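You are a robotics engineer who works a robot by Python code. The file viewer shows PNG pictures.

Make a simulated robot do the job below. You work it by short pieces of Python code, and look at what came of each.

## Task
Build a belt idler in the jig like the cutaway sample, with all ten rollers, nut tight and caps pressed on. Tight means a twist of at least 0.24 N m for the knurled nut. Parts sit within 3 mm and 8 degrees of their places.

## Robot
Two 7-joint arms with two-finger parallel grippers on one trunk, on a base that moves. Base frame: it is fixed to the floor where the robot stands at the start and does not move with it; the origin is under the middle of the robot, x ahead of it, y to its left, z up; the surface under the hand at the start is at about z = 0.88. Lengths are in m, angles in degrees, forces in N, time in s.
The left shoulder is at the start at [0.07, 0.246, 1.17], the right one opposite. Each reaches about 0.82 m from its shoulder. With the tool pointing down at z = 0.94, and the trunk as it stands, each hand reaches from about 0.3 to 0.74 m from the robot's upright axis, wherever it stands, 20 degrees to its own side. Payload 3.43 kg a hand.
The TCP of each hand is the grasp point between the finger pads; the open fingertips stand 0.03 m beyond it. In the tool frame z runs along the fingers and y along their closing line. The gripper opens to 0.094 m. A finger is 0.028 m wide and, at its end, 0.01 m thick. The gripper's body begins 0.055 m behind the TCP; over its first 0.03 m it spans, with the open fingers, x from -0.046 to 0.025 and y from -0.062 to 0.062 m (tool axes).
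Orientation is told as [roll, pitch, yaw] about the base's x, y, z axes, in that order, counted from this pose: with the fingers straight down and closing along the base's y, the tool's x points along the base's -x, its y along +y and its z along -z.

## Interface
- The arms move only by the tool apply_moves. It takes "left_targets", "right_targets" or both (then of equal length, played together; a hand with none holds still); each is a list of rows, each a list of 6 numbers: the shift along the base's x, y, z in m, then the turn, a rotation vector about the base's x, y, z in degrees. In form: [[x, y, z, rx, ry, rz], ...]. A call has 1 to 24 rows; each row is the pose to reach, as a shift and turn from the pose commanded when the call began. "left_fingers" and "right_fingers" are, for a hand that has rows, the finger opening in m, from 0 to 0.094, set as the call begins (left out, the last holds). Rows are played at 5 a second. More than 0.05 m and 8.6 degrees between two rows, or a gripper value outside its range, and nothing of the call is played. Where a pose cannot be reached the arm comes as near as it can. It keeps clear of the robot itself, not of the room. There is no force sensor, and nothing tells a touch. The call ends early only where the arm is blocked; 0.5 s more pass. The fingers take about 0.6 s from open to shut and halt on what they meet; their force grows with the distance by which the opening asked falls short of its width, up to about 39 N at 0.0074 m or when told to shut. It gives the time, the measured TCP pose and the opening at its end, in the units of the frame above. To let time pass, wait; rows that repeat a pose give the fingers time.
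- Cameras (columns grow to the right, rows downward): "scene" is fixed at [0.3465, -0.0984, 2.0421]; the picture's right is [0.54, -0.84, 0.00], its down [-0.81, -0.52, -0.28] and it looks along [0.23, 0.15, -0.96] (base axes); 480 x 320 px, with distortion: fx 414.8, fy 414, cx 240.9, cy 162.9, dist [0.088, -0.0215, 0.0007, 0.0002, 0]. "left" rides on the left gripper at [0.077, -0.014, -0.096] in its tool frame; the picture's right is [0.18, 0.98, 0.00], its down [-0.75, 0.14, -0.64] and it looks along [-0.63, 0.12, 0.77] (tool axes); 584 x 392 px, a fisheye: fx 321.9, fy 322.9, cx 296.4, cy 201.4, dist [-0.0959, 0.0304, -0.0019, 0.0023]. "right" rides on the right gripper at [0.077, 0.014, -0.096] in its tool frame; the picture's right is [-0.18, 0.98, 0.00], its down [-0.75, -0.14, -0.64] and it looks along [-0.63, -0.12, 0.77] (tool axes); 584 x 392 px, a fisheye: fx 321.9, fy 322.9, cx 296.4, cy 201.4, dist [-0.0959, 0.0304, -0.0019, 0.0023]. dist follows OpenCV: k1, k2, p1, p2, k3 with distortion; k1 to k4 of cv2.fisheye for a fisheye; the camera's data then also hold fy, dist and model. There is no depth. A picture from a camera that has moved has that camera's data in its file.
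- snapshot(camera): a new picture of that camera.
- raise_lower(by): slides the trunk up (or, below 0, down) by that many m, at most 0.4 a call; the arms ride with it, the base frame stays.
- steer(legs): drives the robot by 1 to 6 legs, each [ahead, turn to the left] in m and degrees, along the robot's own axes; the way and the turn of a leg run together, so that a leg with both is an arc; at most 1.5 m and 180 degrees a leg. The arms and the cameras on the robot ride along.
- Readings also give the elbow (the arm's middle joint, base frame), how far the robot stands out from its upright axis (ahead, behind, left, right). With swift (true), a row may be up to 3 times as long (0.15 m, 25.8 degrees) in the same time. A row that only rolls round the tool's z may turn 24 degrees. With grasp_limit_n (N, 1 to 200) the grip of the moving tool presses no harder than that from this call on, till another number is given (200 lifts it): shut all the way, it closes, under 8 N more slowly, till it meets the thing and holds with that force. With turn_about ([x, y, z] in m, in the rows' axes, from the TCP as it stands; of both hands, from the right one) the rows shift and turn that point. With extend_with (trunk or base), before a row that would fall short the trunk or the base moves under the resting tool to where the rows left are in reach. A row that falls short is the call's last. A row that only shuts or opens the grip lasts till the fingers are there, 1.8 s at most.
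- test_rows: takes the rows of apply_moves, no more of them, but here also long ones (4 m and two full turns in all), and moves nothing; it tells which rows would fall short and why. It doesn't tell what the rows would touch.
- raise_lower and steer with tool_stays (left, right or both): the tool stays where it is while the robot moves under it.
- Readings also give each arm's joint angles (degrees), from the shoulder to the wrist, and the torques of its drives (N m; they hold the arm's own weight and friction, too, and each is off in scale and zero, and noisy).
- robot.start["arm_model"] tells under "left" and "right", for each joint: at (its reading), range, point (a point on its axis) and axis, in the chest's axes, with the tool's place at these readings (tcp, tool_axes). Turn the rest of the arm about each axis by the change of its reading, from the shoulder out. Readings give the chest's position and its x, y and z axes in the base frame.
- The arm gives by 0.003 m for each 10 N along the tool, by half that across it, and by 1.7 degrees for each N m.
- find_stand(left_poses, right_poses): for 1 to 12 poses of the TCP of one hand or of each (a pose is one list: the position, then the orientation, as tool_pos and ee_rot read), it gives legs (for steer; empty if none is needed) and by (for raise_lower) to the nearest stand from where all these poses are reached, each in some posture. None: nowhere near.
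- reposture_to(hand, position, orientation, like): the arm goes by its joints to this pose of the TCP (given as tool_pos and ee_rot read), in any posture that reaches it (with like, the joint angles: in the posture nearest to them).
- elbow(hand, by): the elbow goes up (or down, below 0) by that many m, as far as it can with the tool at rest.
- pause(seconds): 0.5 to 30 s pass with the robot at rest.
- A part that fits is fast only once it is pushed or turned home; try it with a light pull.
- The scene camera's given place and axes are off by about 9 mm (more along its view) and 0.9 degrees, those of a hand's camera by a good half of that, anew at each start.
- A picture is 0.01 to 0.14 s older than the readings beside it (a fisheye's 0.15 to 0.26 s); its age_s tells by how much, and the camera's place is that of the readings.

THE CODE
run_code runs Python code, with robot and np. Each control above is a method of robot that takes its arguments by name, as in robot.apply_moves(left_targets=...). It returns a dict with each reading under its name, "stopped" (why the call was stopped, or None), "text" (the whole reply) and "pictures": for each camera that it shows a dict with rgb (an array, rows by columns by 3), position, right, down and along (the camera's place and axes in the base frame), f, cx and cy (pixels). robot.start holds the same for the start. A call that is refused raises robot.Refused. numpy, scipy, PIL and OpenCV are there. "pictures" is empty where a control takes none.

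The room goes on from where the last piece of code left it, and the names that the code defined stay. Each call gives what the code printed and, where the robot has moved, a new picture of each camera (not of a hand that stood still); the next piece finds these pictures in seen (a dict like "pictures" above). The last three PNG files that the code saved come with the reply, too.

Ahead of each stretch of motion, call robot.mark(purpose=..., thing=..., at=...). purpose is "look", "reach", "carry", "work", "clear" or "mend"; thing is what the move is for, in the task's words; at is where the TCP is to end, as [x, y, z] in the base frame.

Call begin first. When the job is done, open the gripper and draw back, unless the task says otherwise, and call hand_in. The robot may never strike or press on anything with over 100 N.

Request:
begin()

```text
The code runs in /workdir/runs/start0.
clock: 0.0
left_tool_pos: [0.5001, 0.2783, 1.2365]
left_ee_rot: [0.0, 0.0, 0.0]
left_finger_gap: 0.0942
left_joint angles: [163.4, 24.3, 19.9, 84.8, 5.2, -105.1, 48.9]
left_joint torques: [14.12, -3.34, 3.34, -5.99, 0.28, 0.14, 0.22]
left_elbow: [0.1711, 0.353, 1.4186]
right_tool_pos: [0.3459, -0.0918, 1.1855]
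right_ee_rot: [-0.1, 0.0, -0.1]
right_finger_gap: 0.094
right_joint angles: [146.3, 37.8, 70.1, 117.3, 102.3, 105.9, -143.0]
right_joint torques: [9.51, 0.08, 5.94, -5.26, 0.16, 0.11, -0.08]
right_elbow: [0.2143, -0.4024, 1.3675]
trunk travel left (down, up): [-0.75, 0.09]
robot x, y, heading: [-0.0014, 0.0001, -0.1]
stands out: [0.56, 0.272, 0.428, 0.472]
chest position: [0.0009, 0.0006, 1.1693]
chest axes: [[1.0, 0.0, -0.0001], [0.0, 1.0, 0.0], [0.0001, 0.0, 1.0]]
at 0 s; pictures: scene, right, left
```

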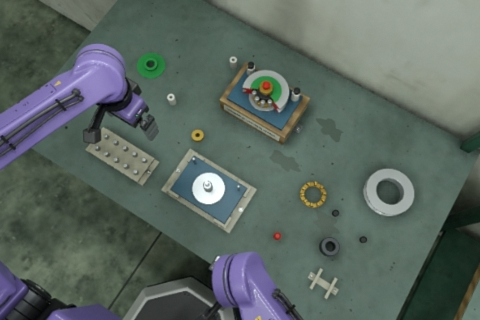

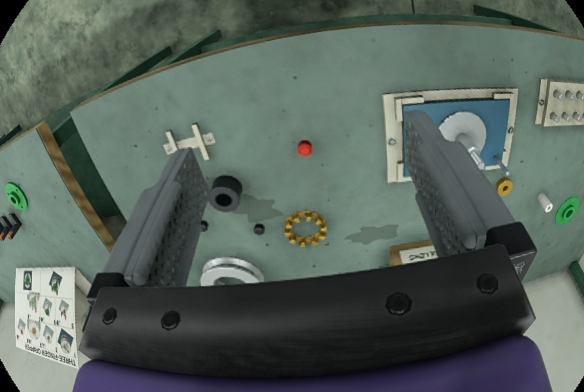

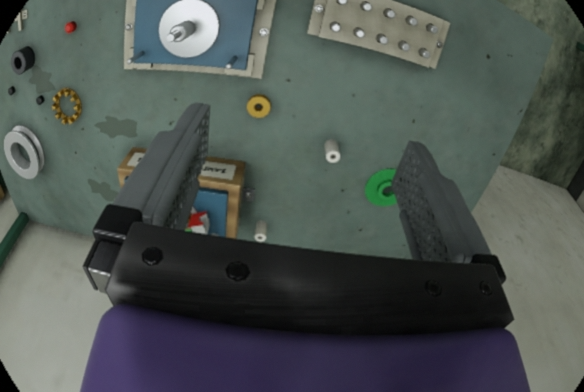

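```python
import cv2, numpy as np
from PIL import Image
S=robot.start
print(S.keys())
for k,v in S['pictures'].items():
    print(k,{a:(b if a!='rgb' else b.shape) for a,b in v.items()})
print(S['arm_model'])
def save(img,name,crop=None,s=3):
    if crop is not None:
        x0,y0,x1,y1=crop; img=img[y0:y1,x0:x1]
    Image.fromarray(img).resize((int(img.shape[1]*s),int(img.shape[0]*s)),Image.LANCZOS).save(name)
save(S['pictures']['scene']['rgb'],'a.png',None,3)
save(S['pictures']['scene']['rgb'],'b.png',(205,45,325,155),9)
save(S['pictures']['left']['rgb'],'c.png',(0,0,460,260),3)
```

```text
dict_keys(['stopped', 'text', 'clock', 'left_tool_pos', 'left_ee_rot', 'left_finger_gap', 'left_joint angles', 'left_joint torques', 'left_elbow', 'right_tool_pos', 'right_ee_rot', 'right_finger_gap', 'right_joint angles', 'right_joint torques', 'right_elbow', 'trunk travel left (down, up)', 'robot x, y, heading', 'stands out', 'chest position', 'chest axes', 'pictures', 'arm_model'])
scene {'position': array([ 0.3465, -0.0984,  2.0421]), 'right': array([ 0.5403, -0.8414,  0.    ]), 'down': array([-0.8089, -0.5194, -0.2754]), 'along': array([ 0.2318,  0.1488, -0.9613]), 'f': 414.8, 'cx': 240.9, 'cy': 162.9, 'fy': 414.0, 'dist': array([ 0.088 , -0.0215,  0.0007,  0.0002,  0.    ]), 'model': 'radial', 'age_s': 0.025, 'rgb': (320, 480, 3)}
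right {'position': array([ 0.2706, -0.0771,  1.2817]), 'right': array([ 0.1854,  0.9827, -0.    ]), 'down': array([ 0.7532, -0.1421,  0.6424]), 'along': array([ 0.6312, -0.1192, -0.7664]), 'f': 321.9, 'cx': 296.4, 'cy': 201.4, 'fy': 322.9, 'dist': array([-0.0959,  0.0304, -0.0019,  0.0023]), 'model': 'fisheye', 'age_s': 0.203, 'rgb': (392, 584, 3)}
left {'position': array([0.4232, 0.2654, 1.3342]), 'right': array([-1.835e-01,  9.830e-01, -7.000e-04]), 'down': array([0.7543, 0.1414, 0.6411]), 'along': array([ 0.6303,  0.1172, -0.7674]), 'f': 321.9, 'cx': 296.4, 'cy': 201.4, 'fy': 322.9, 'dist': array([-0.0959,  0.0304, -0.0019,  0.0023]), 'model': 'fisheye', 'age_s': 0.168, 'rgb': (392, 584, 3)}
{'left': {'at': [163.39, 24.27, 19.9, 84.77, 5.21, -105.11, 48.92], 'range': [[-66.0, 170.0], [-23.0, 147.0], [-147.0, 147.0], [2.0, 144.0], [-164.0, 164.0], [-164.0, 164.0], [-172.0, 172.0]], 'point': [[0.0699, 0.177, 0.0001], [0.0699, 0.2462, 0.0001], [0.0925, 0.2819, 0.076], [0.1732, 0.356, 0.2491], [0.2812, 0.3399, 0.2694], [0.4997, 0.2782, 0.2571], [0.4997, 0.2782, 0.2021]], 'axis': [[0.0, -1.0, 0.0], [-0.9583, 0.0, 0.2857], [-0.2604, -0.411, -0.8737], [0.2159, 0.8572, -0.4676], [-0.9609, 0.2716, 0.0543], [-0.6531, -0.569, 0.4997], [-0.0005, -0.0002, 1.0]], 'slides': [False, False, False, False, False, False, False], 'tcp': [0.4998, 0.2782, 0.0671], 'tool_axes': [[-1.0, 0.0002, -0.0005], [0.0002, 1.0, 0.0002], [0.0005, 0.0002, -1.0]]}, 'right': {'at': [146.32, 37.8, 70.06, 117.31, 102.35, 105.89, -143.02], 'range': [[-66.0, 170.0], [-23.0, 147.0], [-147.0, 147.0], [2.0, 144.0], [-164.0, 164.0], [-164.0, 164.0], [-172.0, 172.0]], 'point': [[0.0699, -0.1771, 0.0001], [0.0699, -0.2463, 0.0001], [0.1079, -0.2996, 0.0572], [0.2146, -0.4017, 0.1991], [0.2702, -0.307, 0.2157], [0.3464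, -0.093, 0.2057], [0.3465, -0.0929, 0.1507]], 'axis': [[0.0, -1.0, 0.0], [0.8322, 0.0, -0.5544], [0.4381, -0.6129, 0.6576], [-0.6664, 0.2695, 0.6952], [0.335, 0.9412, -0.0437], [-0.5193, 0.693, -0.5001], [0.001, 0.0008, -1.0]], 'slides': [False, False, False, False, False, False, False], 'tcp': [0.3466, -0.0928, 0.0157], 'tool_axes': [[-1.0, 0.0017, -0.001], [0.0017, 1.0, 0.0008], [0.001, 0.0008, -1.0]]}}
at 0 s; pictures: a.png, b.png, c.png
```

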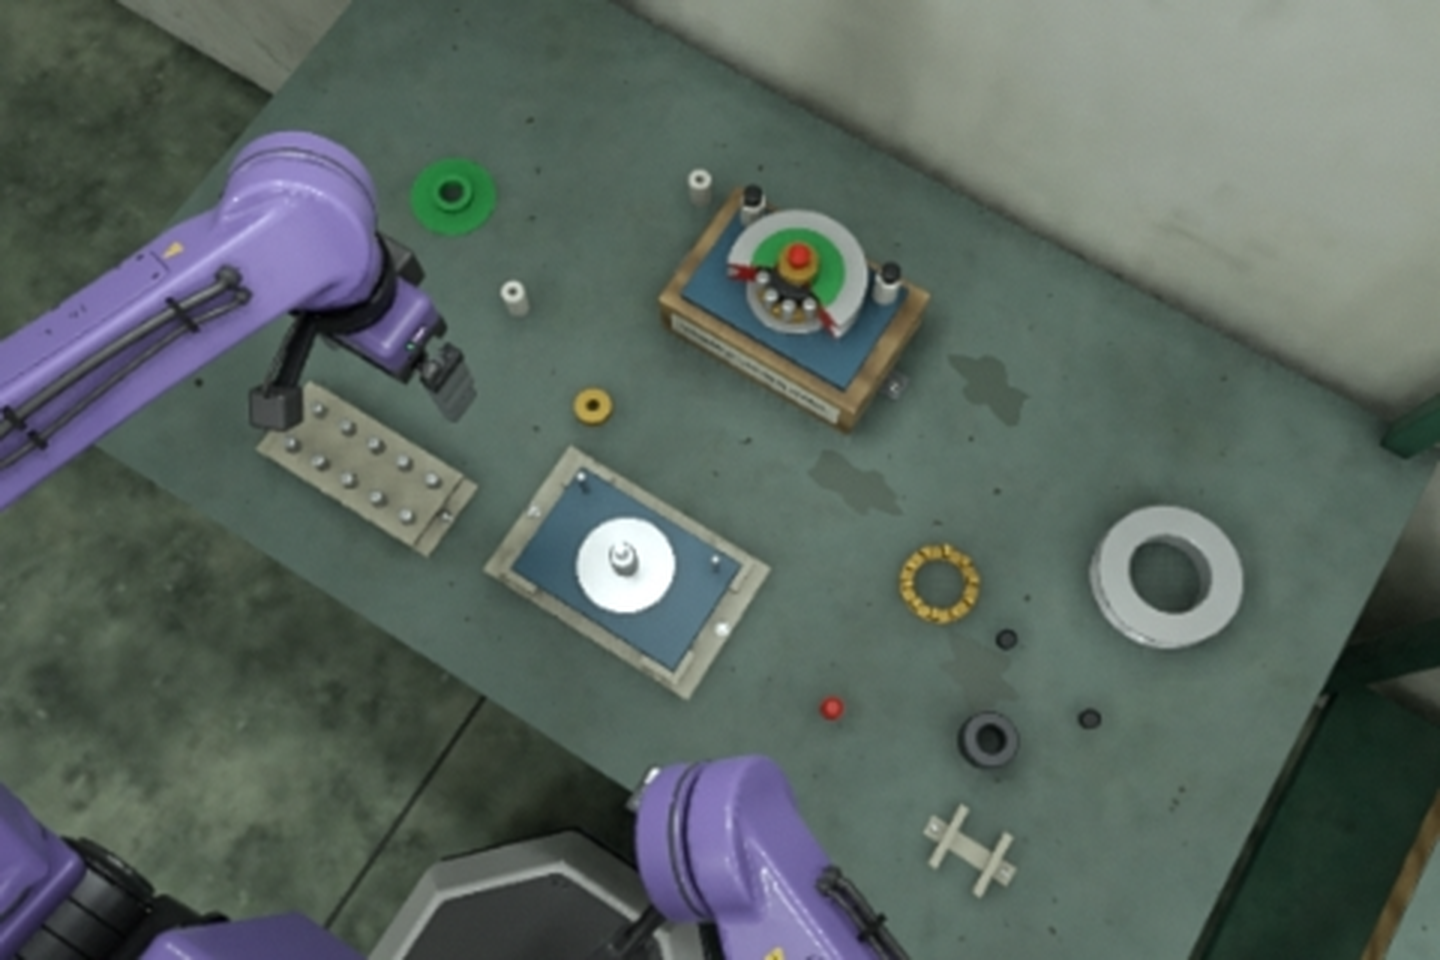

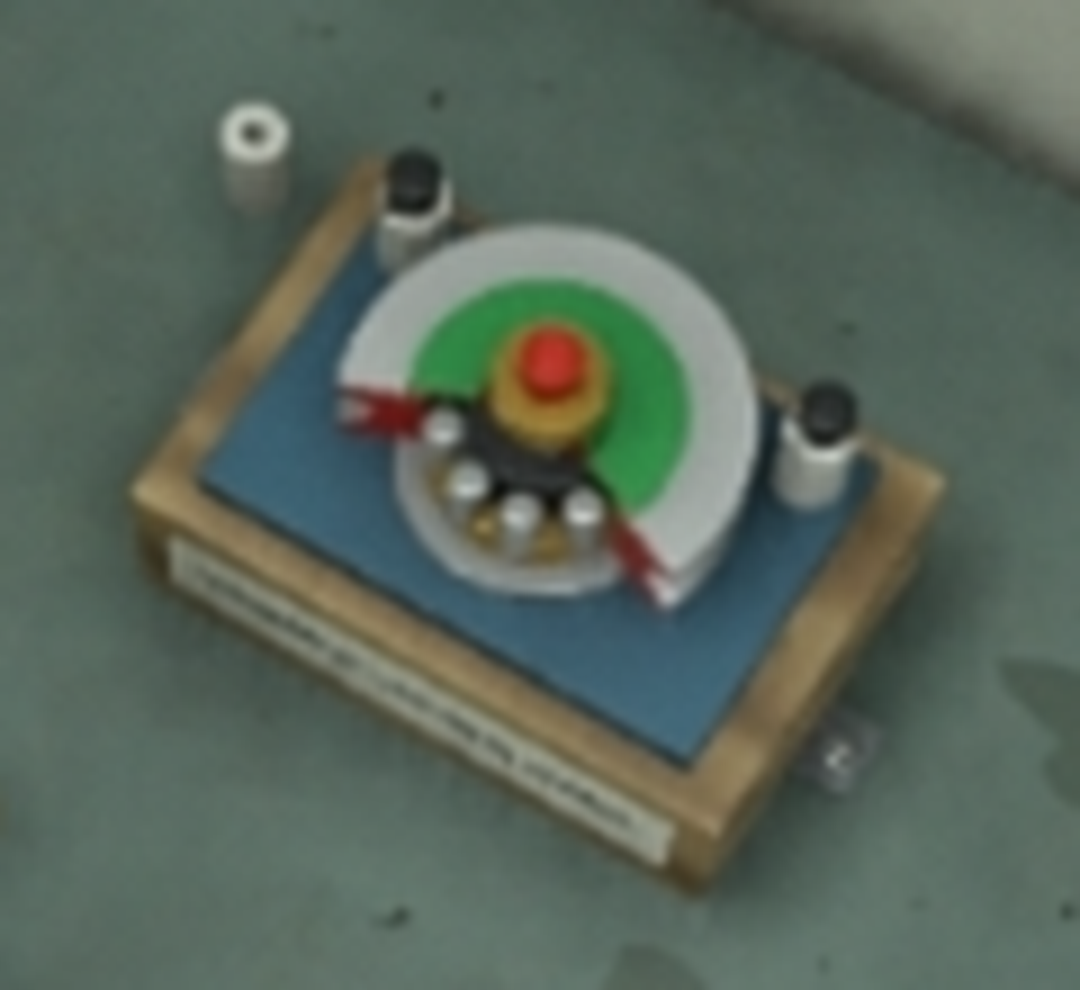

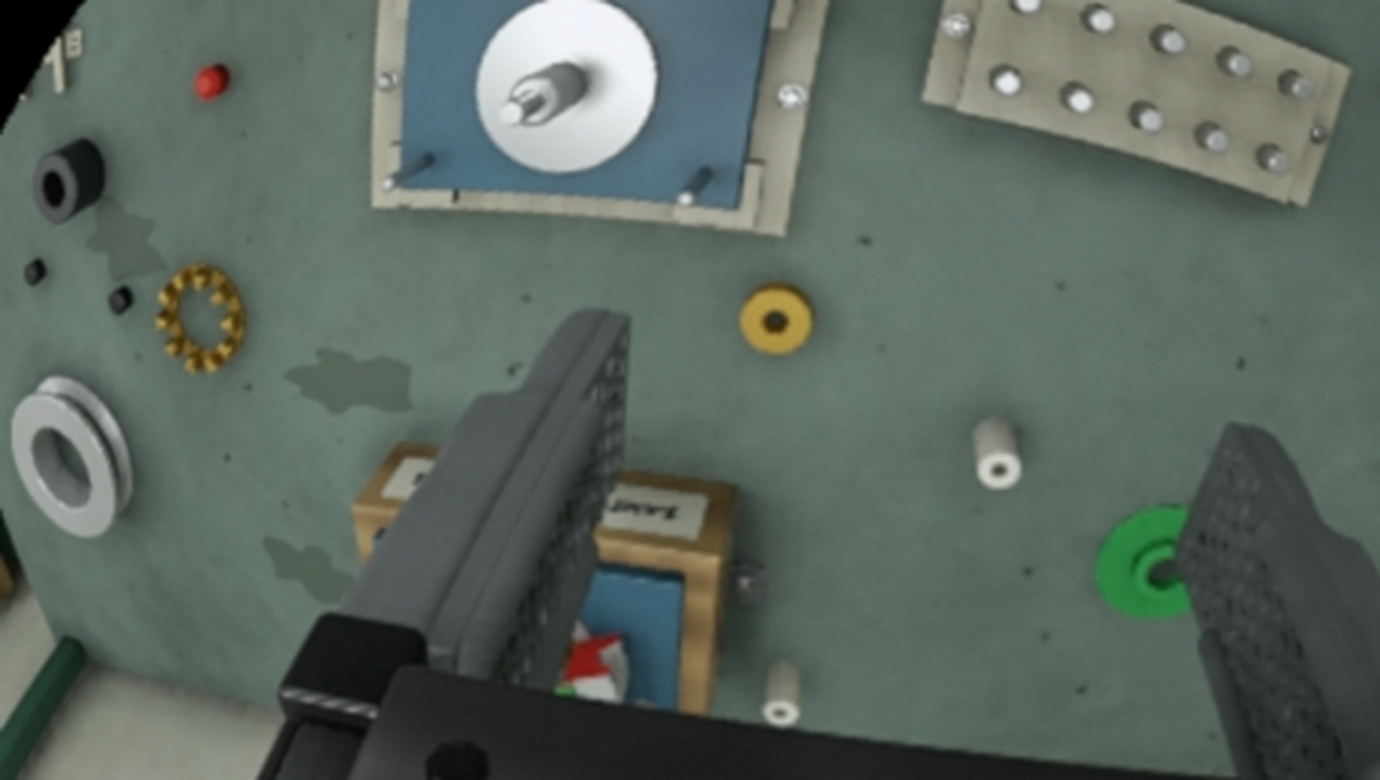

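```python
def ray(c,u,v):
    K=np.array([[c['f'],0,c['cx']],[0,c['fy'],c['cy']],[0,0,1]])
    p=np.array([[[u,v]]],float)
    if c['model']=='fisheye': q=cv2.fisheye.undistortPoints(p,K,np.array(c['dist']).reshape(4,1))[0,0]
    else: q=cv2.undistortPoints(p,K,np.array(c['dist']))[0,0]
    d=q[0]*c['right']+q[1]*c['down']+c['along']
    return np.array(c['position']),d/np.linalg.norm(d)
def onz(c,u,v,z):
    o,d=ray(c,u,v); return o+d*(z-o[2])/d[2]
def proj(c,P):
    P=np.atleast_2d(np.array(P,float))-c['position']
    Q=np.stack([P@c['right'],P@c['down'],P@c['along']],1)
    K=np.array([[c['f'],0,c['cx']],[0,c['fy'],c['cy']],[0,0,1]])
    if c['model']=='fisheye': return cv2.fisheye.projectPoints(Q[None],np.zeros(3),np.zeros(3),K,np.array(c['dist']))[0][0]
    return cv2.projectPoints(Q,np.zeros(3),np.zeros(3),K,np.array(c['dist']))[0][:,0]
def tri(obs):
    A=np.zeros((3,3));b=np.zeros(3);R=[]
    for c,u,v in obs:
        o,d=ray(c,u,v);M=np.eye(3)-np.outer(d,d);A+=M;b+=M@o;R.append((o,M))
    p=np.linalg.solve(A,b)
    return p,[float(np.linalg.norm(M@(p-o))) for o,M in R]
np.set_printoptions(precision=4,suppress=True,linewidth=150)
P0=S['pictures']
sc=P0['scene']
pts={'green':(453,196),'sl1':(513,292),'sl2':(699,180),'nut':(592,405),'flange':(626,565),'shafttop':(622,552),'pinL':(582,477),'pinR':(715,561),'cage':(940,584),'cap1':(1006,639),'cap2':(1089,718),'red':(832,708),'race':(989,739),'pulley':(1168,574),'rest':(970,850),'samplecap':(799,256),'r0':(319,409),'r4':(432,480),'r5':(292,444),'r9':(407,516)}
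for k,(u,v) in pts.items():
    print(k,onz(sc,u/3-.33,v/3-.33,0.89))
save(P0['right']['rgb'],'a.png',(130,60,584,300),3.3)
save(P0['right']['rgb'],'b.png',(0,160,130,380),5)
save(sc['rgb'],'c.png',(280,155,430,310),7)
```

```text
green [0.7384 0.4826 0.89  ]
sl1 [0.6841 0.3699 0.89  ]
sl2 [0.8908 0.2813 0.89  ]
nut [0.6274 0.2354 0.89  ]
flange [0.5119 0.1176 0.89  ]
shafttop [0.5204 0.1278 0.89  ]
pinL [0.5612 0.2019 0.89  ]
pinR [0.5606 0.0488 0.89  ]
cage [ 0.6564 -0.1409  0.89  ]
cap1 [ 0.6443 -0.2178  0.89  ]
cap2 [ 0.6218 -0.3149  0.89  ]
red [ 0.5029 -0.1157  0.89  ]
race [ 0.5563 -0.2488  0.89  ]
pulley [ 0.7796 -0.3137  0.89  ]
rest [ 0.4633 -0.2811  0.89  ]
samplecap [0.8736 0.1492 0.89  ]
r0 [0.4806 0.4553 0.89  ]
r4 [0.4811 0.321  0.89  ]
r5 [0.4382 0.4548 0.89  ]
r9 [0.4395 0.3196 0.89  ]
at 0 s; pictures: a.png, b.png, c.png
```

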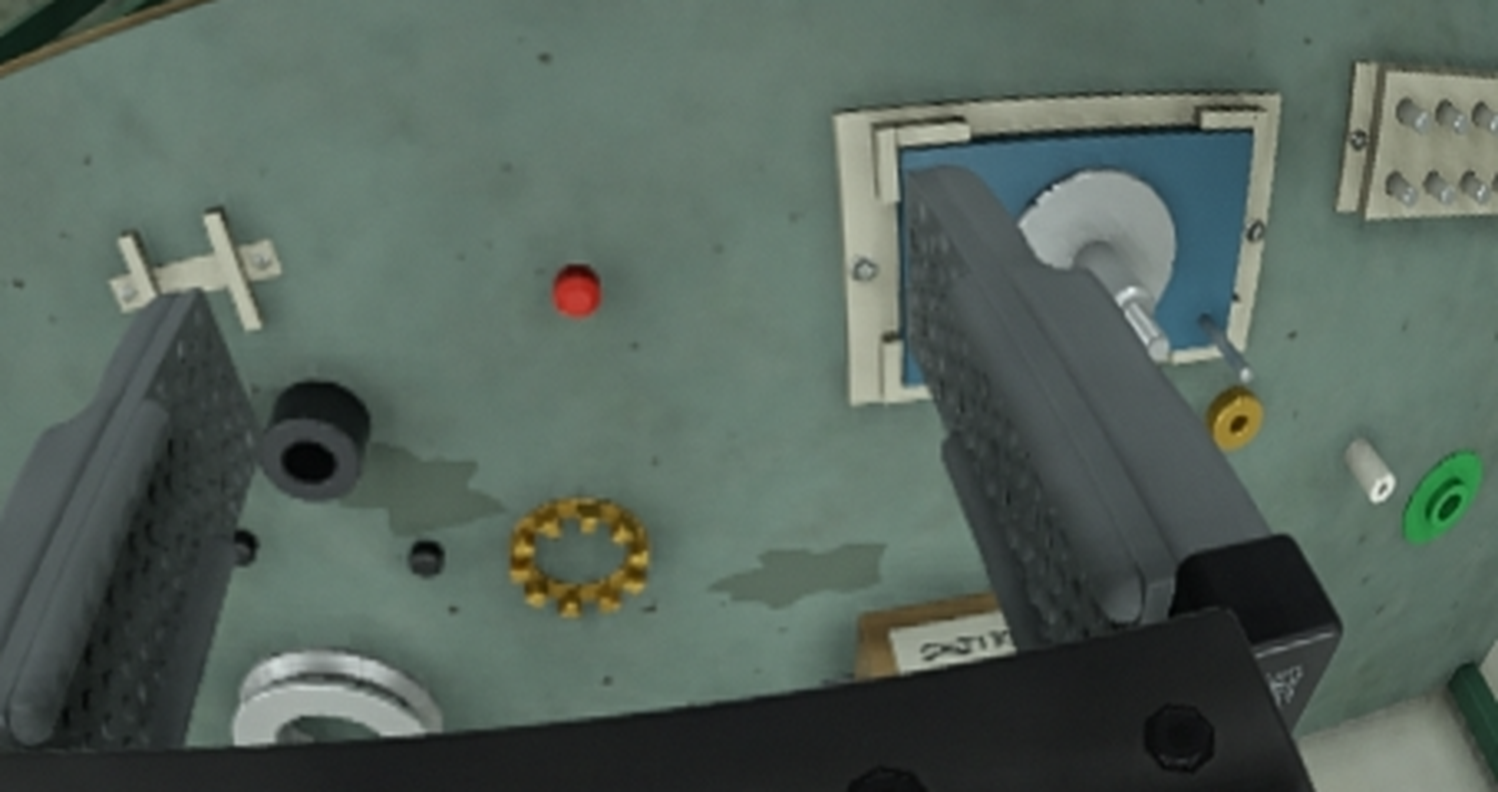

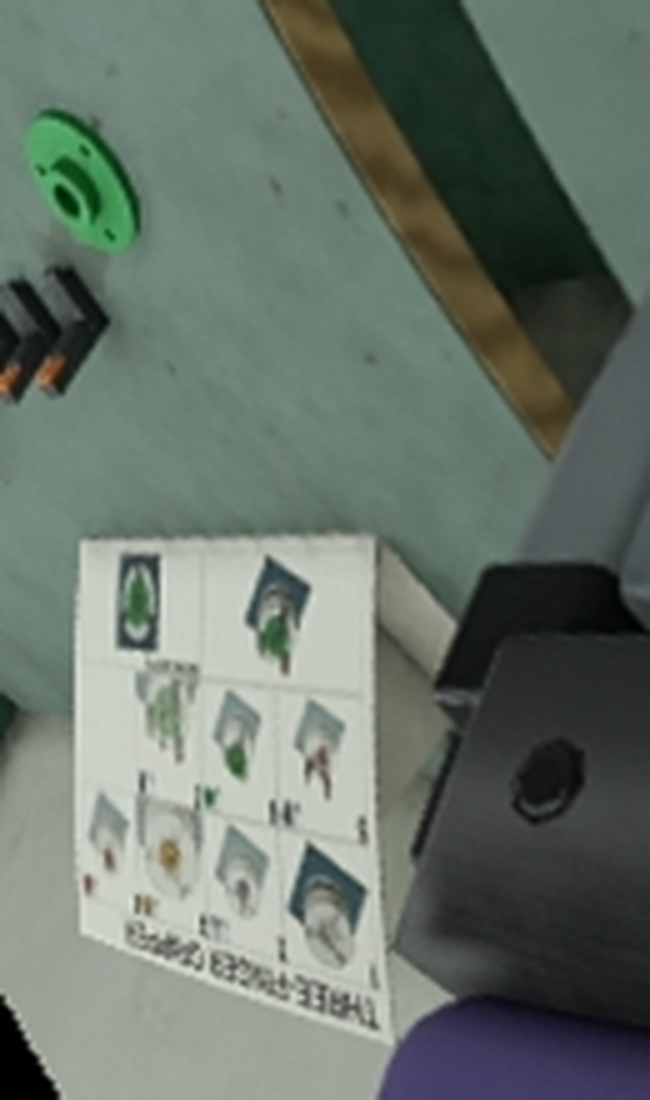

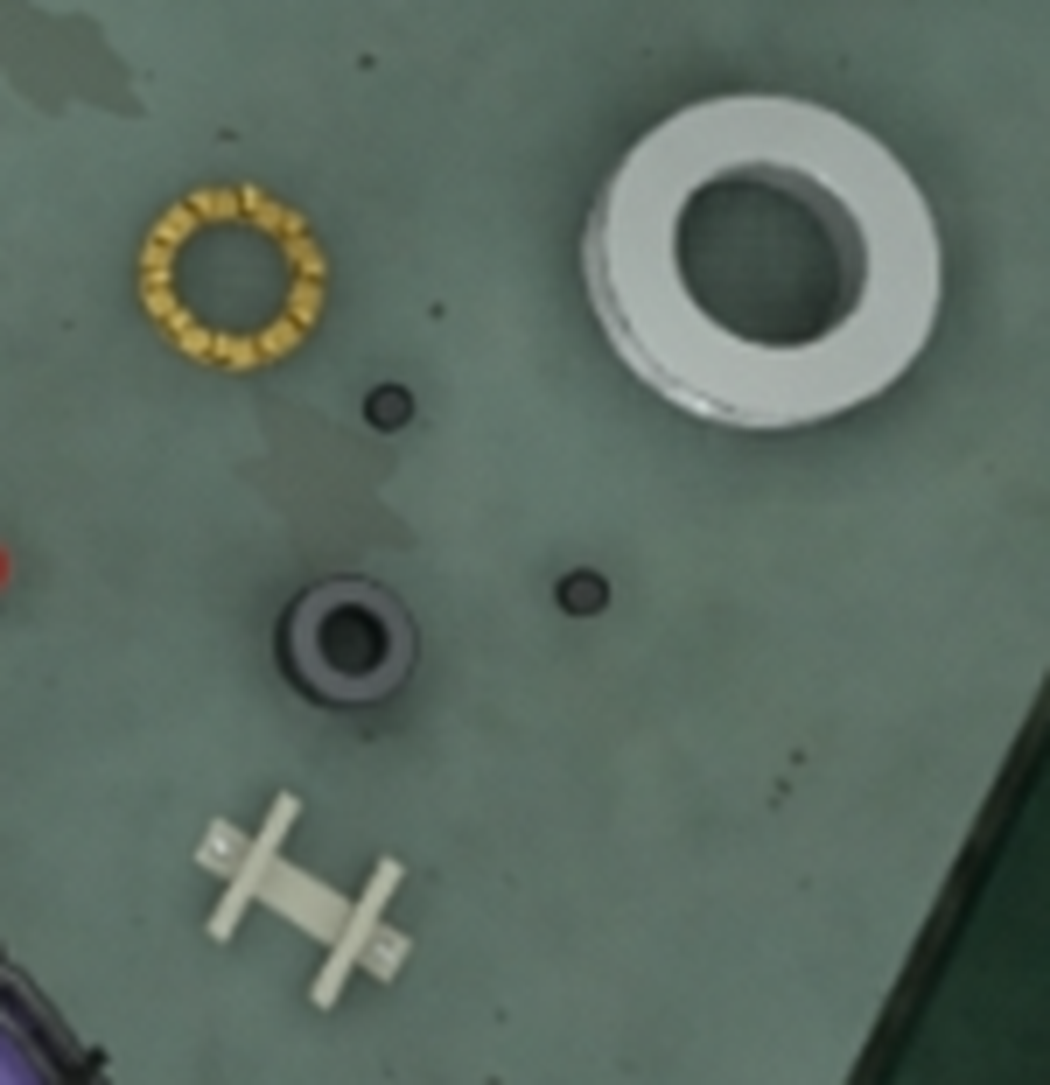

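```python
L=P0['left'];Rr=P0['right']
def sp(u,v): return (sc,(u+.5)/3-.5,(v+.5)/3-.5)
def lp(u,v): return (L,(u+.5)/3-.5,(v+.5)/3-.5)
def rp(u,v): return (Rr,(u+.5)/3.3-.5+130,(v+.5)/3.3-.5+60)
T={'shafttop':[sp(622,549),lp(511,112),rp(1158,350)],
'pinL':[sp(582,477),lp(686,198),rp(1245,374)],
'pinR':[sp(715,560),lp(390,184)],
'nut':[sp(592,405),lp(775,321),rp(1238,423)],
'sl1':[sp(513,292),lp(998,470),rp(1382,488)],
'sl2':[sp(699,180),lp(780,712)],
'red':[sp(832,708),lp(207,83),rp(577,297)],
'race':[sp(990,739),lp(54,188),rp(309,461)],
'cage':[sp(940,584),lp(200,318),rp(580,556)],
'pulley':[sp(1171,573),lp(60,466)],
'r4':[sp(432,480),lp(1005,82),rp(1408,194)],
'r9':[sp(407,516),lp(1027,2),rp(1418,123)],
'jigscrewL':[sp(534,511),lp(790,96),rp(1257,232)],
'jigscrewR':[sp(722,629),lp(387,81),rp(864,270)],
'boxFLtop':[sp(660,298),lp(727,553)],
'boxFRtop':[sp(855,413),lp(354,508)],
'speck':[sp(537,428),lp(865,241),rp(1292,335)],
'speck2':[sp(997,491),lp(227,457),rp(607,681)],
}
for k,o in T.items():
    p,e=tri(o);print(k,p,np.array(e), '| hands only', tri(o[1:])[0] if len(o)>2 else '')
print(onz(sc,100/3,450/3,.88),onz(sc,630/3,790/3,.88))
print(onz(sc,799/3,256/3,1.03),onz(sc,799/3,256/3,1.0))
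```

```text
shafttop [0.5066 0.1218 0.9709] [0.009  0.0076 0.0056] | hands only [0.5033 0.1262 0.9751]
pinL [0.5468 0.1953 0.9461] [0.0088 0.0076 0.005 ] | hands only [0.5432 0.1988 0.95  ]
pinR [0.5515 0.0445 0.9224] [0.0039 0.0039] | hands only 
nut [0.6211 0.2396 0.898 ] [0.0077 0.0074 0.0045] | hands only [0.6162 0.2416 0.9028]
sl1 [0.6681 0.3608 0.9282] [0.008  0.0072 0.004 ] | hands only [0.6626 0.3616 0.9325]
sl2 [0.8874 0.2785 0.8958] [0.001 0.001] | hands only 
red [ 0.499  -0.1116  0.8867] [0.0059 0.0085 0.0048] | hands only [ 0.494  -0.1063  0.8939]
race [ 0.5488 -0.2454  0.9069] [0.0051 0.0091 0.0045] | hands only [ 0.5421 -0.2382  0.9143]
cage [ 0.6547 -0.1373  0.8821] [0.0054 0.009  0.0061] | hands only [ 0.6464 -0.1308  0.8905]
pulley [ 0.7717 -0.3162  0.897 ] [0.0075 0.0075] | hands only 
r4 [0.474  0.3187 0.9184] [0.0085 0.0059 0.0029] | hands only [0.4724 0.3231 0.9186]
r9 [0.4343 0.3189 0.9166] [0.009  0.0069 0.0026] | hands only [0.4333 0.3244 0.9158]
jigscrewL [0.5038 0.2283 0.8939] [0.009  0.0068 0.0041] | hands only [0.5011 0.2319 0.8969]
jigscrewR [0.5074 0.015  0.8832] [0.0069 0.0076 0.0054] | hands only [0.5037 0.0193 0.8891]
boxFLtop [0.75   0.235  0.9127] [0.0009 0.0009] | hands only 
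boxFRtop [0.7433 0.009  0.9295] [0.0023 0.0023] | hands only 
speck [0.5745 0.2754 0.8876] [0.0089 0.0073 0.0041] | hands only [0.5707 0.2782 0.8913]
speck2 [ 0.7648 -0.1386  0.8782] [0.005  0.0104 0.0069] | hands only [ 0.7537 -0.1322  0.8869]
[0.3361 0.6061 0.88  ] [ 0.3428 -0.0013  0.88  ]
[0.8092 0.1178 1.03  ] [0.8229 0.1243 1.    ]
at 0 s; pictures: none, as the robot has not moved
```

```python
from scipy.spatial.transform import Rotation as Rot, Slerp
import time, pickle
R0=np.diag([-1.,1,-1])
def E(r=0,p=0,y=0): return Rot.from_euler('xyz',[r,p,y],degrees=True)
def YP(yaw,pitch=0): return E(0,pitch,yaw)
last=S
cmd={h:[np.array(S[h+'_tool_pos'],float),E(*S[h+'_ee_rot'])] for h in('left','right')}
def meas(h,r=None):
    r=r or last
    return np.array(r[h+'_tool_pos'],float),E(*r[h+'_ee_rot'])
def dense(h,wps,blend=0.03):
    # dense path through waypoints with rounded corners; returns pos, rotvec-chain
    P=[cmd[h][0]]+[np.array(w[0],float) for w in wps]
    Q=[cmd[h][1]]
    for w in wps: Q.append(w[1] if len(w)>1 and w[1] is not None else Q[-1])
    n=len(P)-1
    Ls=[max(np.linalg.norm(P[i+1]-P[i]),np.degrees((Q[i+1]*Q[i].inv()).magnitude())/8.6*0.05,1e-6) for i in range(n)]
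    s=np.r_[0,np.cumsum(Ls)]
    sl=Slerp(s,Rot.concatenate(Q))
    def lin(t): return np.array([np.interp(t,s,[p[k] for p in P]) for k in range(3)])
    def f(t):
        t=min(max(t,0),s[-1])
        for i in range(1,n):
            b=min(blend,Ls[i-1]*0.45,Ls[i]*0.45)
            if abs(t-s[i])<b:
                u=(t-s[i]+b)/(2*b)
                return (1-u)**2*lin(s[i]-b)+2*u*(1-u)*P[i]+u*u*lin(s[i]+b),sl(t)
        return lin(t),sl(t)
    return f,s[-1]
def prof(n):
    if n<=2: return np.arange(1,n+1)/n
    w=np.ones(n); w[0]=0.6; w[-1]=0.4
    if n>4: w[-2]=0.75
    return np.cumsum(w)/w.sum()
def mkrows(paths,step=0.046,n=None,blend=0.03):
    F={h:dense(h,w,blend) for h,w in paths.items()}
    Lm=max(v[1] for v in F.values())
    if n is None:
        n=1
        while np.diff(np.r_[0,prof(n)]).max()*Lm>step: n+=1
    out={}
    for h,(f,Lh) in F.items():
        out[h]=[f(u*Lh) for u in prof(n)]
    return out
def rel(h,poses):
    p0,q0=cmd[h]
    return [list(map(float,np.r_[p-p0,(q*q0.inv()).as_rotvec(degrees=True)])) for p,q in poses]
def test(left=None,right=None,**k):
    paths={h:w for h,w in(('left',left),('right',right)) if w}
    o=mkrows(paths,**k)
    kw={}
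    for h,ps in o.items():
        if len(ps)>24: ps=[ps[i] for i in np.linspace(0,len(ps)-1,24).round().astype(int)]
        kw[h+'_targets']=rel(h,ps)
    r=robot.test_rows(**kw); print(len(list(o.values())[0]),'rows:',r['text']); return r
def show(r):
    for h in('left','right'):
        p,q=meas(h,r)
        print(h,p,r[h+'_ee_rot'],'gap',r[h+'_finger_gap'],'err',(p-cmd[h][0])*1000,'J',r[h+'_joint angles'])
    print('t',r['clock'],'stopped',r['stopped'],'chest',r['chest position'])
def play(o,lf=None,rf=None,quiet=False,**kw):
    global last
    n=len(list(o.values())[0])
    for i in range(0,n,24):
        a=dict(kw)
        for h,ps in o.items(): a[h+'_targets']=rel(h,ps[i:i+24])
        if lf is not None: a['left_fingers']=lf
        if rf is not None: a['right_fingers']=rf
        r=robot.apply_moves(**a); last=r
        for h,ps in o.items(): cmd[h]=list(ps[i:i+24][-1])
        if r['stopped']:
            print('STOPPED',r['text']); break
    if not quiet: show(r)
    return r
def go(left=None,right=None,lf=None,rf=None,step=0.046,n=None,blend=0.03,quiet=False,**kw):
    paths={h:w for h,w in(('left',left),('right',right)) if w}
    return play(mkrows(paths,step,n,blend),lf,rf,quiet,**kw)
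PIC={}
for k in P0: PIC[k+'0']=dict(P0[k],cam=k,tcp=(meas(k,S) if k!='scene' else None),gap=S.get(k+'_finger_gap'))
def snap(cam,name,wait=0.0):
    if wait: time.sleep(wait)
    r=robot.snapshot(camera=cam)
    c=dict(r['pictures'][cam],cam=cam)
    rr=r if 'left_tool_pos' in r else last
    if cam!='scene': c['tcp']=meas(cam,rr); c['gap']=rr[cam+'_finger_gap']
    PIC[name]=c
    return c
test(left=[((0.715,0.135,1.06),YP(0,-25))],right=[((0.535,-0.243,1.04),YP(0))])
r=robot.snapshot(camera='left');print(r.keys(),r['text'])
```

```text
9 rows: every row is in reach
dict_keys(['stopped', 'text', 'taken', 'pictures']) taken
at 0 s; pictures: scene
```

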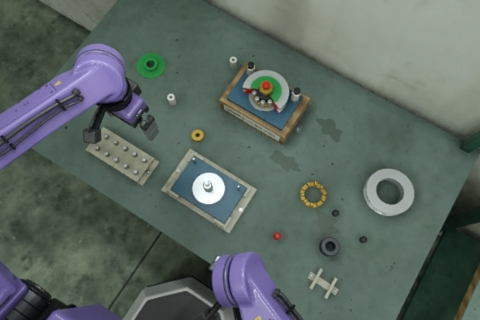

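```python
robot.mark(purpose='look',thing='cutaway sample',at=[0.715,0.135,1.06])
go(left=[((0.715,0.135,1.06),YP(0,-25))],right=[((0.535,-0.243,1.04),YP(0))])
c=snap('left','L1',0.5);d=snap('right','R1')
print(c['position'],d['position'],c['age_s'])
save(np.ascontiguousarray(c['rgb'][::-1,::-1]),'a.png',(170,110,410,330),5)
save(d['rgb'],'b.png',None,2.5)
```

```text
left [0.7146 0.1331 1.0609] [0.0, -25.1, 0.1] gap 0.0942 err [-0.4 -1.9  0.9] J [124.2, 0.9, 24.4, 56.3, -17.9, -56.9, 41.7]
right [ 0.5361 -0.2447  1.0389] [0.0, 0.0, -0.1] gap 0.094 err [ 1.1 -1.7 -1.1] J [126.8, 43.6, 50.6, 94.2, 88.0, 92.3, -168.8]
t 2.5 stopped None chest [0.0006, -0.0007, 1.1713]
[0.6041 0.1206 1.1163] [ 0.46   -0.2293  1.1366] 0.194
at 2 s; pictures: scene, right, left, a.png, b.png
```

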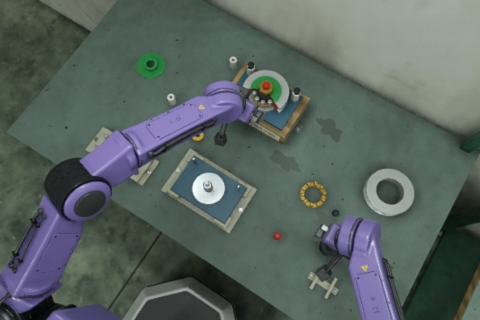

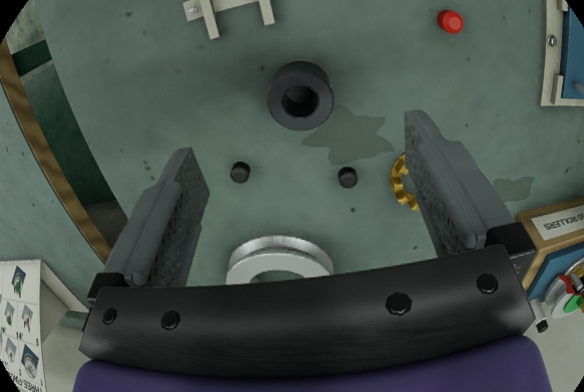

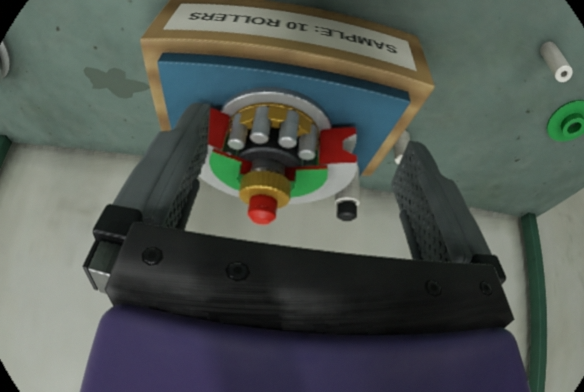

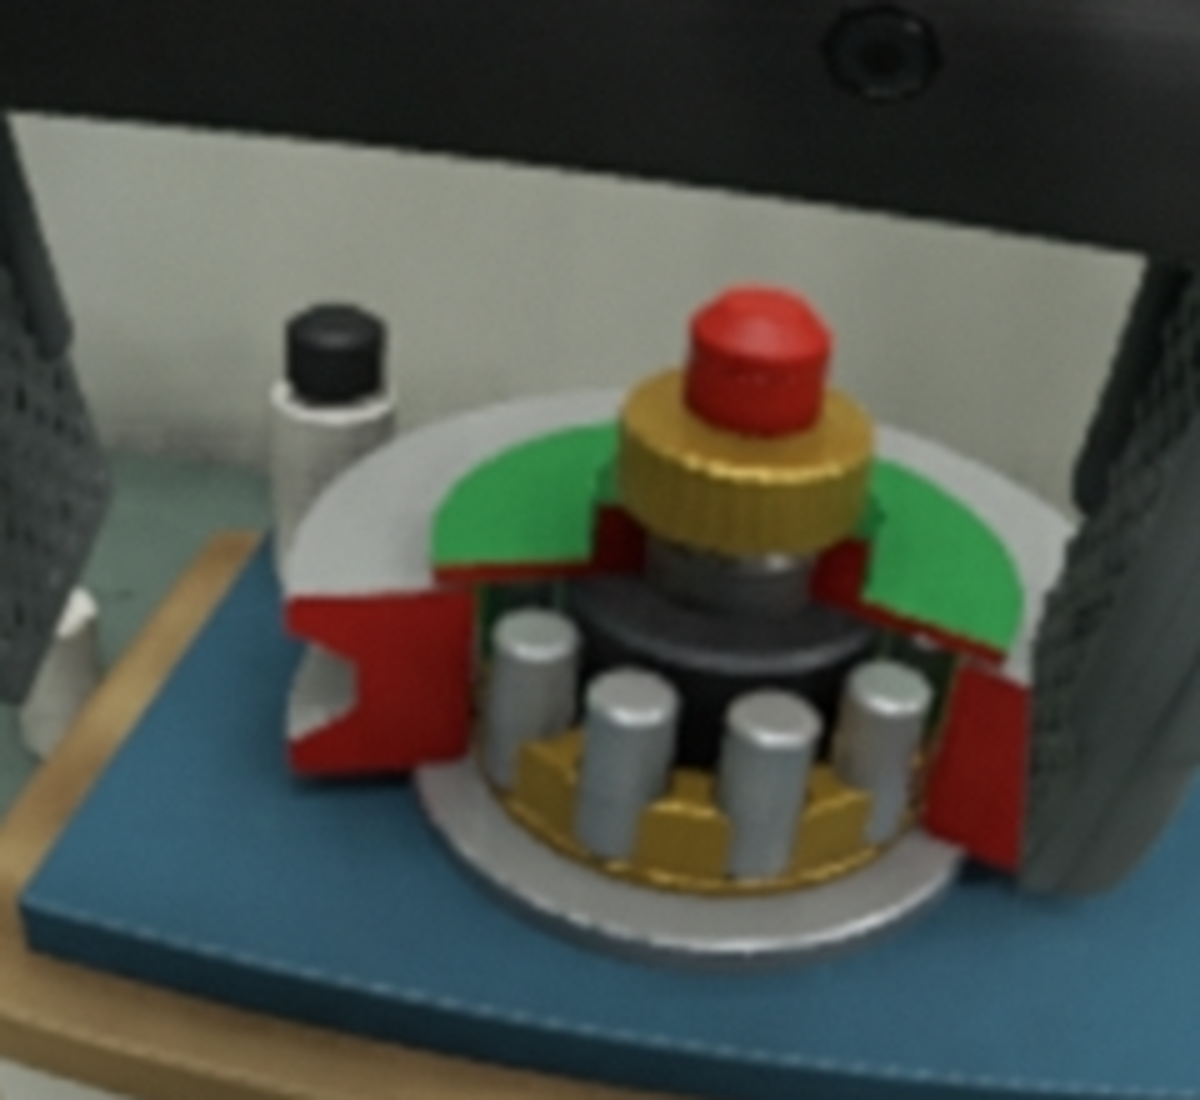

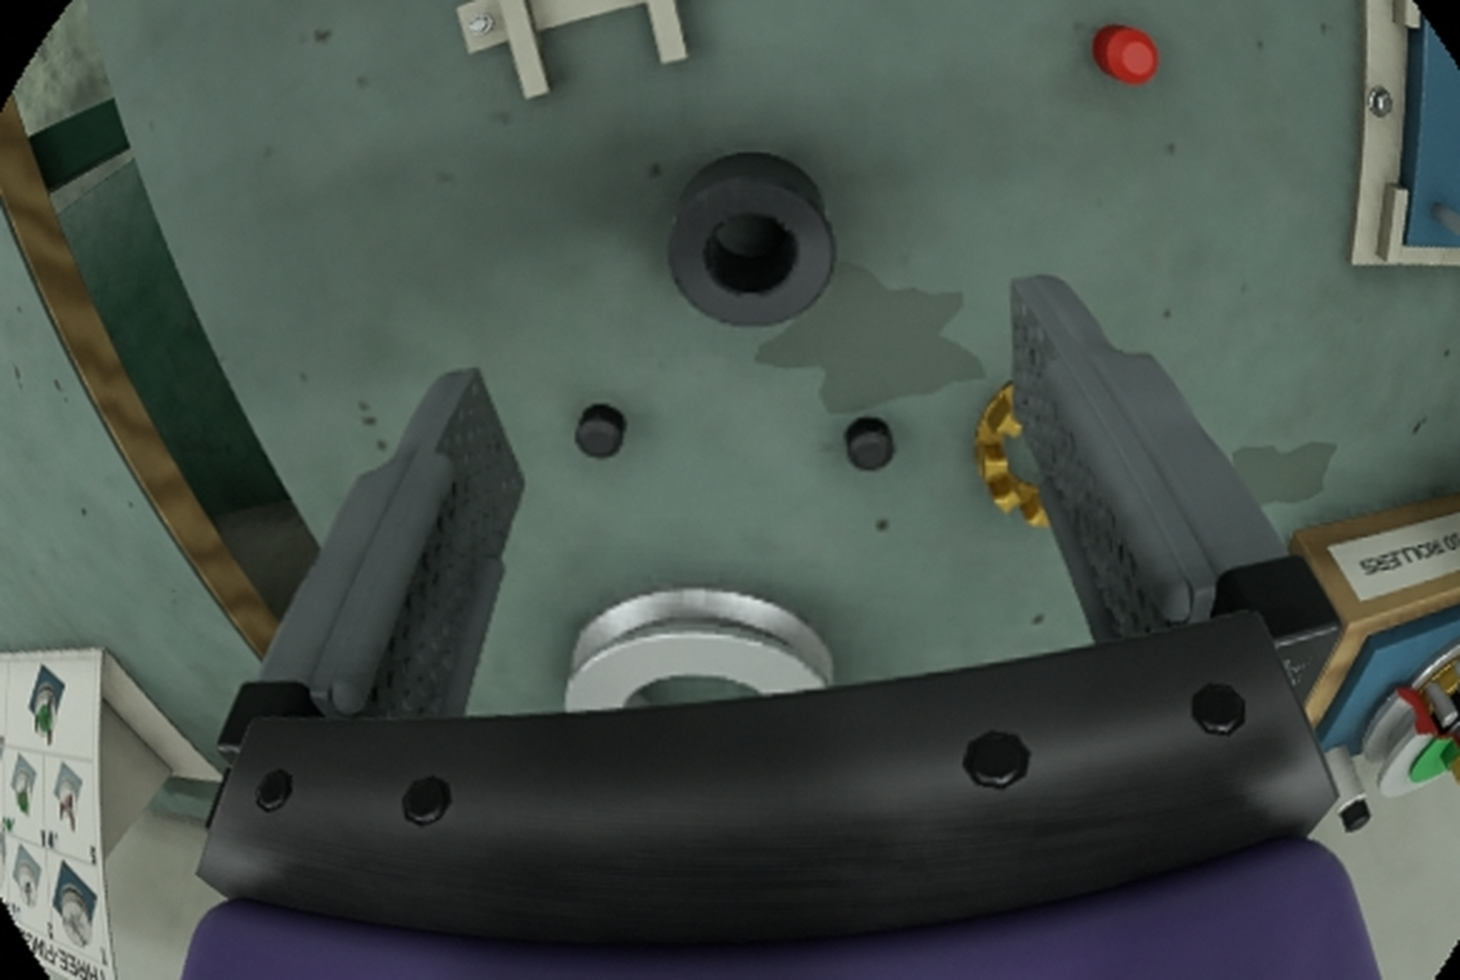

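```python
from PIL import ImageDraw
def view(c,name,crop=None,s=4,marks=None,curves=None,gamma=1.0,grid=10):
    img=c['rgb'] if isinstance(c,dict) else c
    if crop is None: crop=(0,0,img.shape[1],img.shape[0])
    x0,y0,x1,y1=[int(v) for v in crop]
    x0=max(x0,0);y0=max(y0,0);x1=min(x1,img.shape[1]);y1=min(y1,img.shape[0])
    a=img[y0:y1,x0:x1]
    if gamma!=1: a=(255*(a/255.)**gamma).astype(np.uint8)
    im=Image.fromarray(np.ascontiguousarray(a)).resize((int((x1-x0)*s),int((y1-y0)*s)),Image.BICUBIC)
    d=ImageDraw.Draw(im)
    T=lambda u,v:((u-x0+.5)*s,(v-y0+.5)*s)
    if grid:
        for u in range((x0//grid+1)*grid,x1,grid):
            d.line([T(u,y0-.5),(T(u,0)[0],8)],fill=(255,255,0)); 
            if s*grid>=30 or u%(grid*5)==0: d.text((T(u,0)[0]-8,9),str(u),fill=(255,255,0))
        for v in range((y0//grid+1)*grid,y1,grid):
            d.line([(0,T(0,v)[1]),(8,T(0,v)[1])],fill=(255,255,0)); 
            if s*grid>=20 or v%(grid*5)==0: d.text((10,T(0,v)[1]-5),str(v),fill=(255,255,0))
    for m in (marks if marks is not None else []):
        x,y=T(m[0],m[1]); d.ellipse([x-1.5,y-1.5,x+1.5,y+1.5],fill=(255,0,255))
        if len(m)>2: d.text((x+4,y+2),str(m[2]),fill=(255,255,255))
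    cols=[(255,0,0),(0,255,255),(255,255,0),(0,255,0),(255,0,255),(255,128,0)]
    for i,cv in enumerate(curves or []):
        for p in cv:
            x,y=T(*p); d.rectangle([x-.6,y-.6,x+.6,y+.6],fill=cols[i%6])
    if name: im.save(name)
    return im
def montage(ims,name,cols=None):
    cols=cols or len(ims); rows=-(-len(ims)//cols)
    w=max(i.width for i in ims);h=max(i.height for i in ims)
    M=Image.new('RGB',(w*cols,h*rows))
    for k,i in enumerate(ims): M.paste(i,((k%cols)*w,(k//cols)*h))
    M.save(name)
for k in('left','right'):
    print(seen[k]['position'],PIC[k[0].upper()+'1']['position'],seen[k]['along'],PIC[k[0].upper()+'1']['along'])
for n in('left0','L1','right0','R1'):
    c=PIC[n];p,q=c['tcp'];Rt=q.as_matrix()@R0
    print(n,Rt.T@(c['position']-p),Rt.T@c['right'],Rt.T@c['along'])
def tool2w(c,X):
    p,q=c['tcp'];return p+np.atleast_2d(X)@(q.as_matrix()@R0).T
tips=np.array([[sx*.014,sy*.047,.03] for sx in(1,-1) for sy in (1,-1)])
ims=[]
for n,crops in(('R1',[(150,130,230,230),(385,95,465,195)]),('L1',[(150,90,230,190),(375,125,455,225)]),):
    m=proj(PIC[n],tool2w(PIC[n],tips));print(n,m)
    for cr in crops: ims.append(view(PIC[n],None,cr,7,marks=m,gamma=.7))
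montage(ims[:2],'a.png')
ims=[]
for n,crops in(('right0',[(150,130,230,230),(385,95,465,195)]),('left0',[(150,90,230,190),(375,125,455,225)]),):
    m=proj(PIC[n],tool2w(PIC[n],tips));print(n,m)
    for cr in crops: ims.append(view(PIC[n],None,cr,7,marks=m,gamma=.7))
montage(ims[:2],'b.png');montage(ims[2:],'c.png')
```

```text
[0.6041 0.1206 1.1163] [0.6041 0.1206 1.1163] [ 0.8956  0.1195 -0.4284] [ 0.8956  0.1195 -0.4284]
[ 0.46   -0.2293  1.1366] [ 0.46   -0.2293  1.1366] [ 0.6307 -0.1195 -0.7668] [ 0.6307 -0.1195 -0.7668]
left0 [ 0.0769 -0.0129 -0.0977] [0.1835 0.983  0.0007] [-0.6303  0.1172  0.7674]
L1 [ 0.0766 -0.0123 -0.0971] [ 0.1838  0.983  -0.0003] [-0.6295  0.1179  0.7679]
right0 [ 0.0753  0.0144 -0.0962] [-0.1837  0.983  -0.0017] [-0.6314 -0.1168  0.7666]
R1 [ 0.0761  0.0153 -0.0977] [-0.1854  0.9827 -0.0008] [-0.6309 -0.1184  0.7668]
R1 [[391.8593 112.1732]
 [191.9933 146.1   ]
 [393.623  163.4406]
 [210.6434 191.3884]]
L1 [[395.3542 146.7061]
 [194.2342 113.8024]
 [377.0183 192.4103]
 [193.2084 164.9658]]
right0 [[393.9784 111.7347]
 [191.6912 145.7256]
 [395.4691 163.534 ]
 [210.4928 191.5649]]
left0 [[396.2094 146.6146]
 [196.1528 113.6498]
 [377.9186 192.0556]
 [194.9758 164.6026]]
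at 2 s; pictures: a.png, b.png, c.png
```

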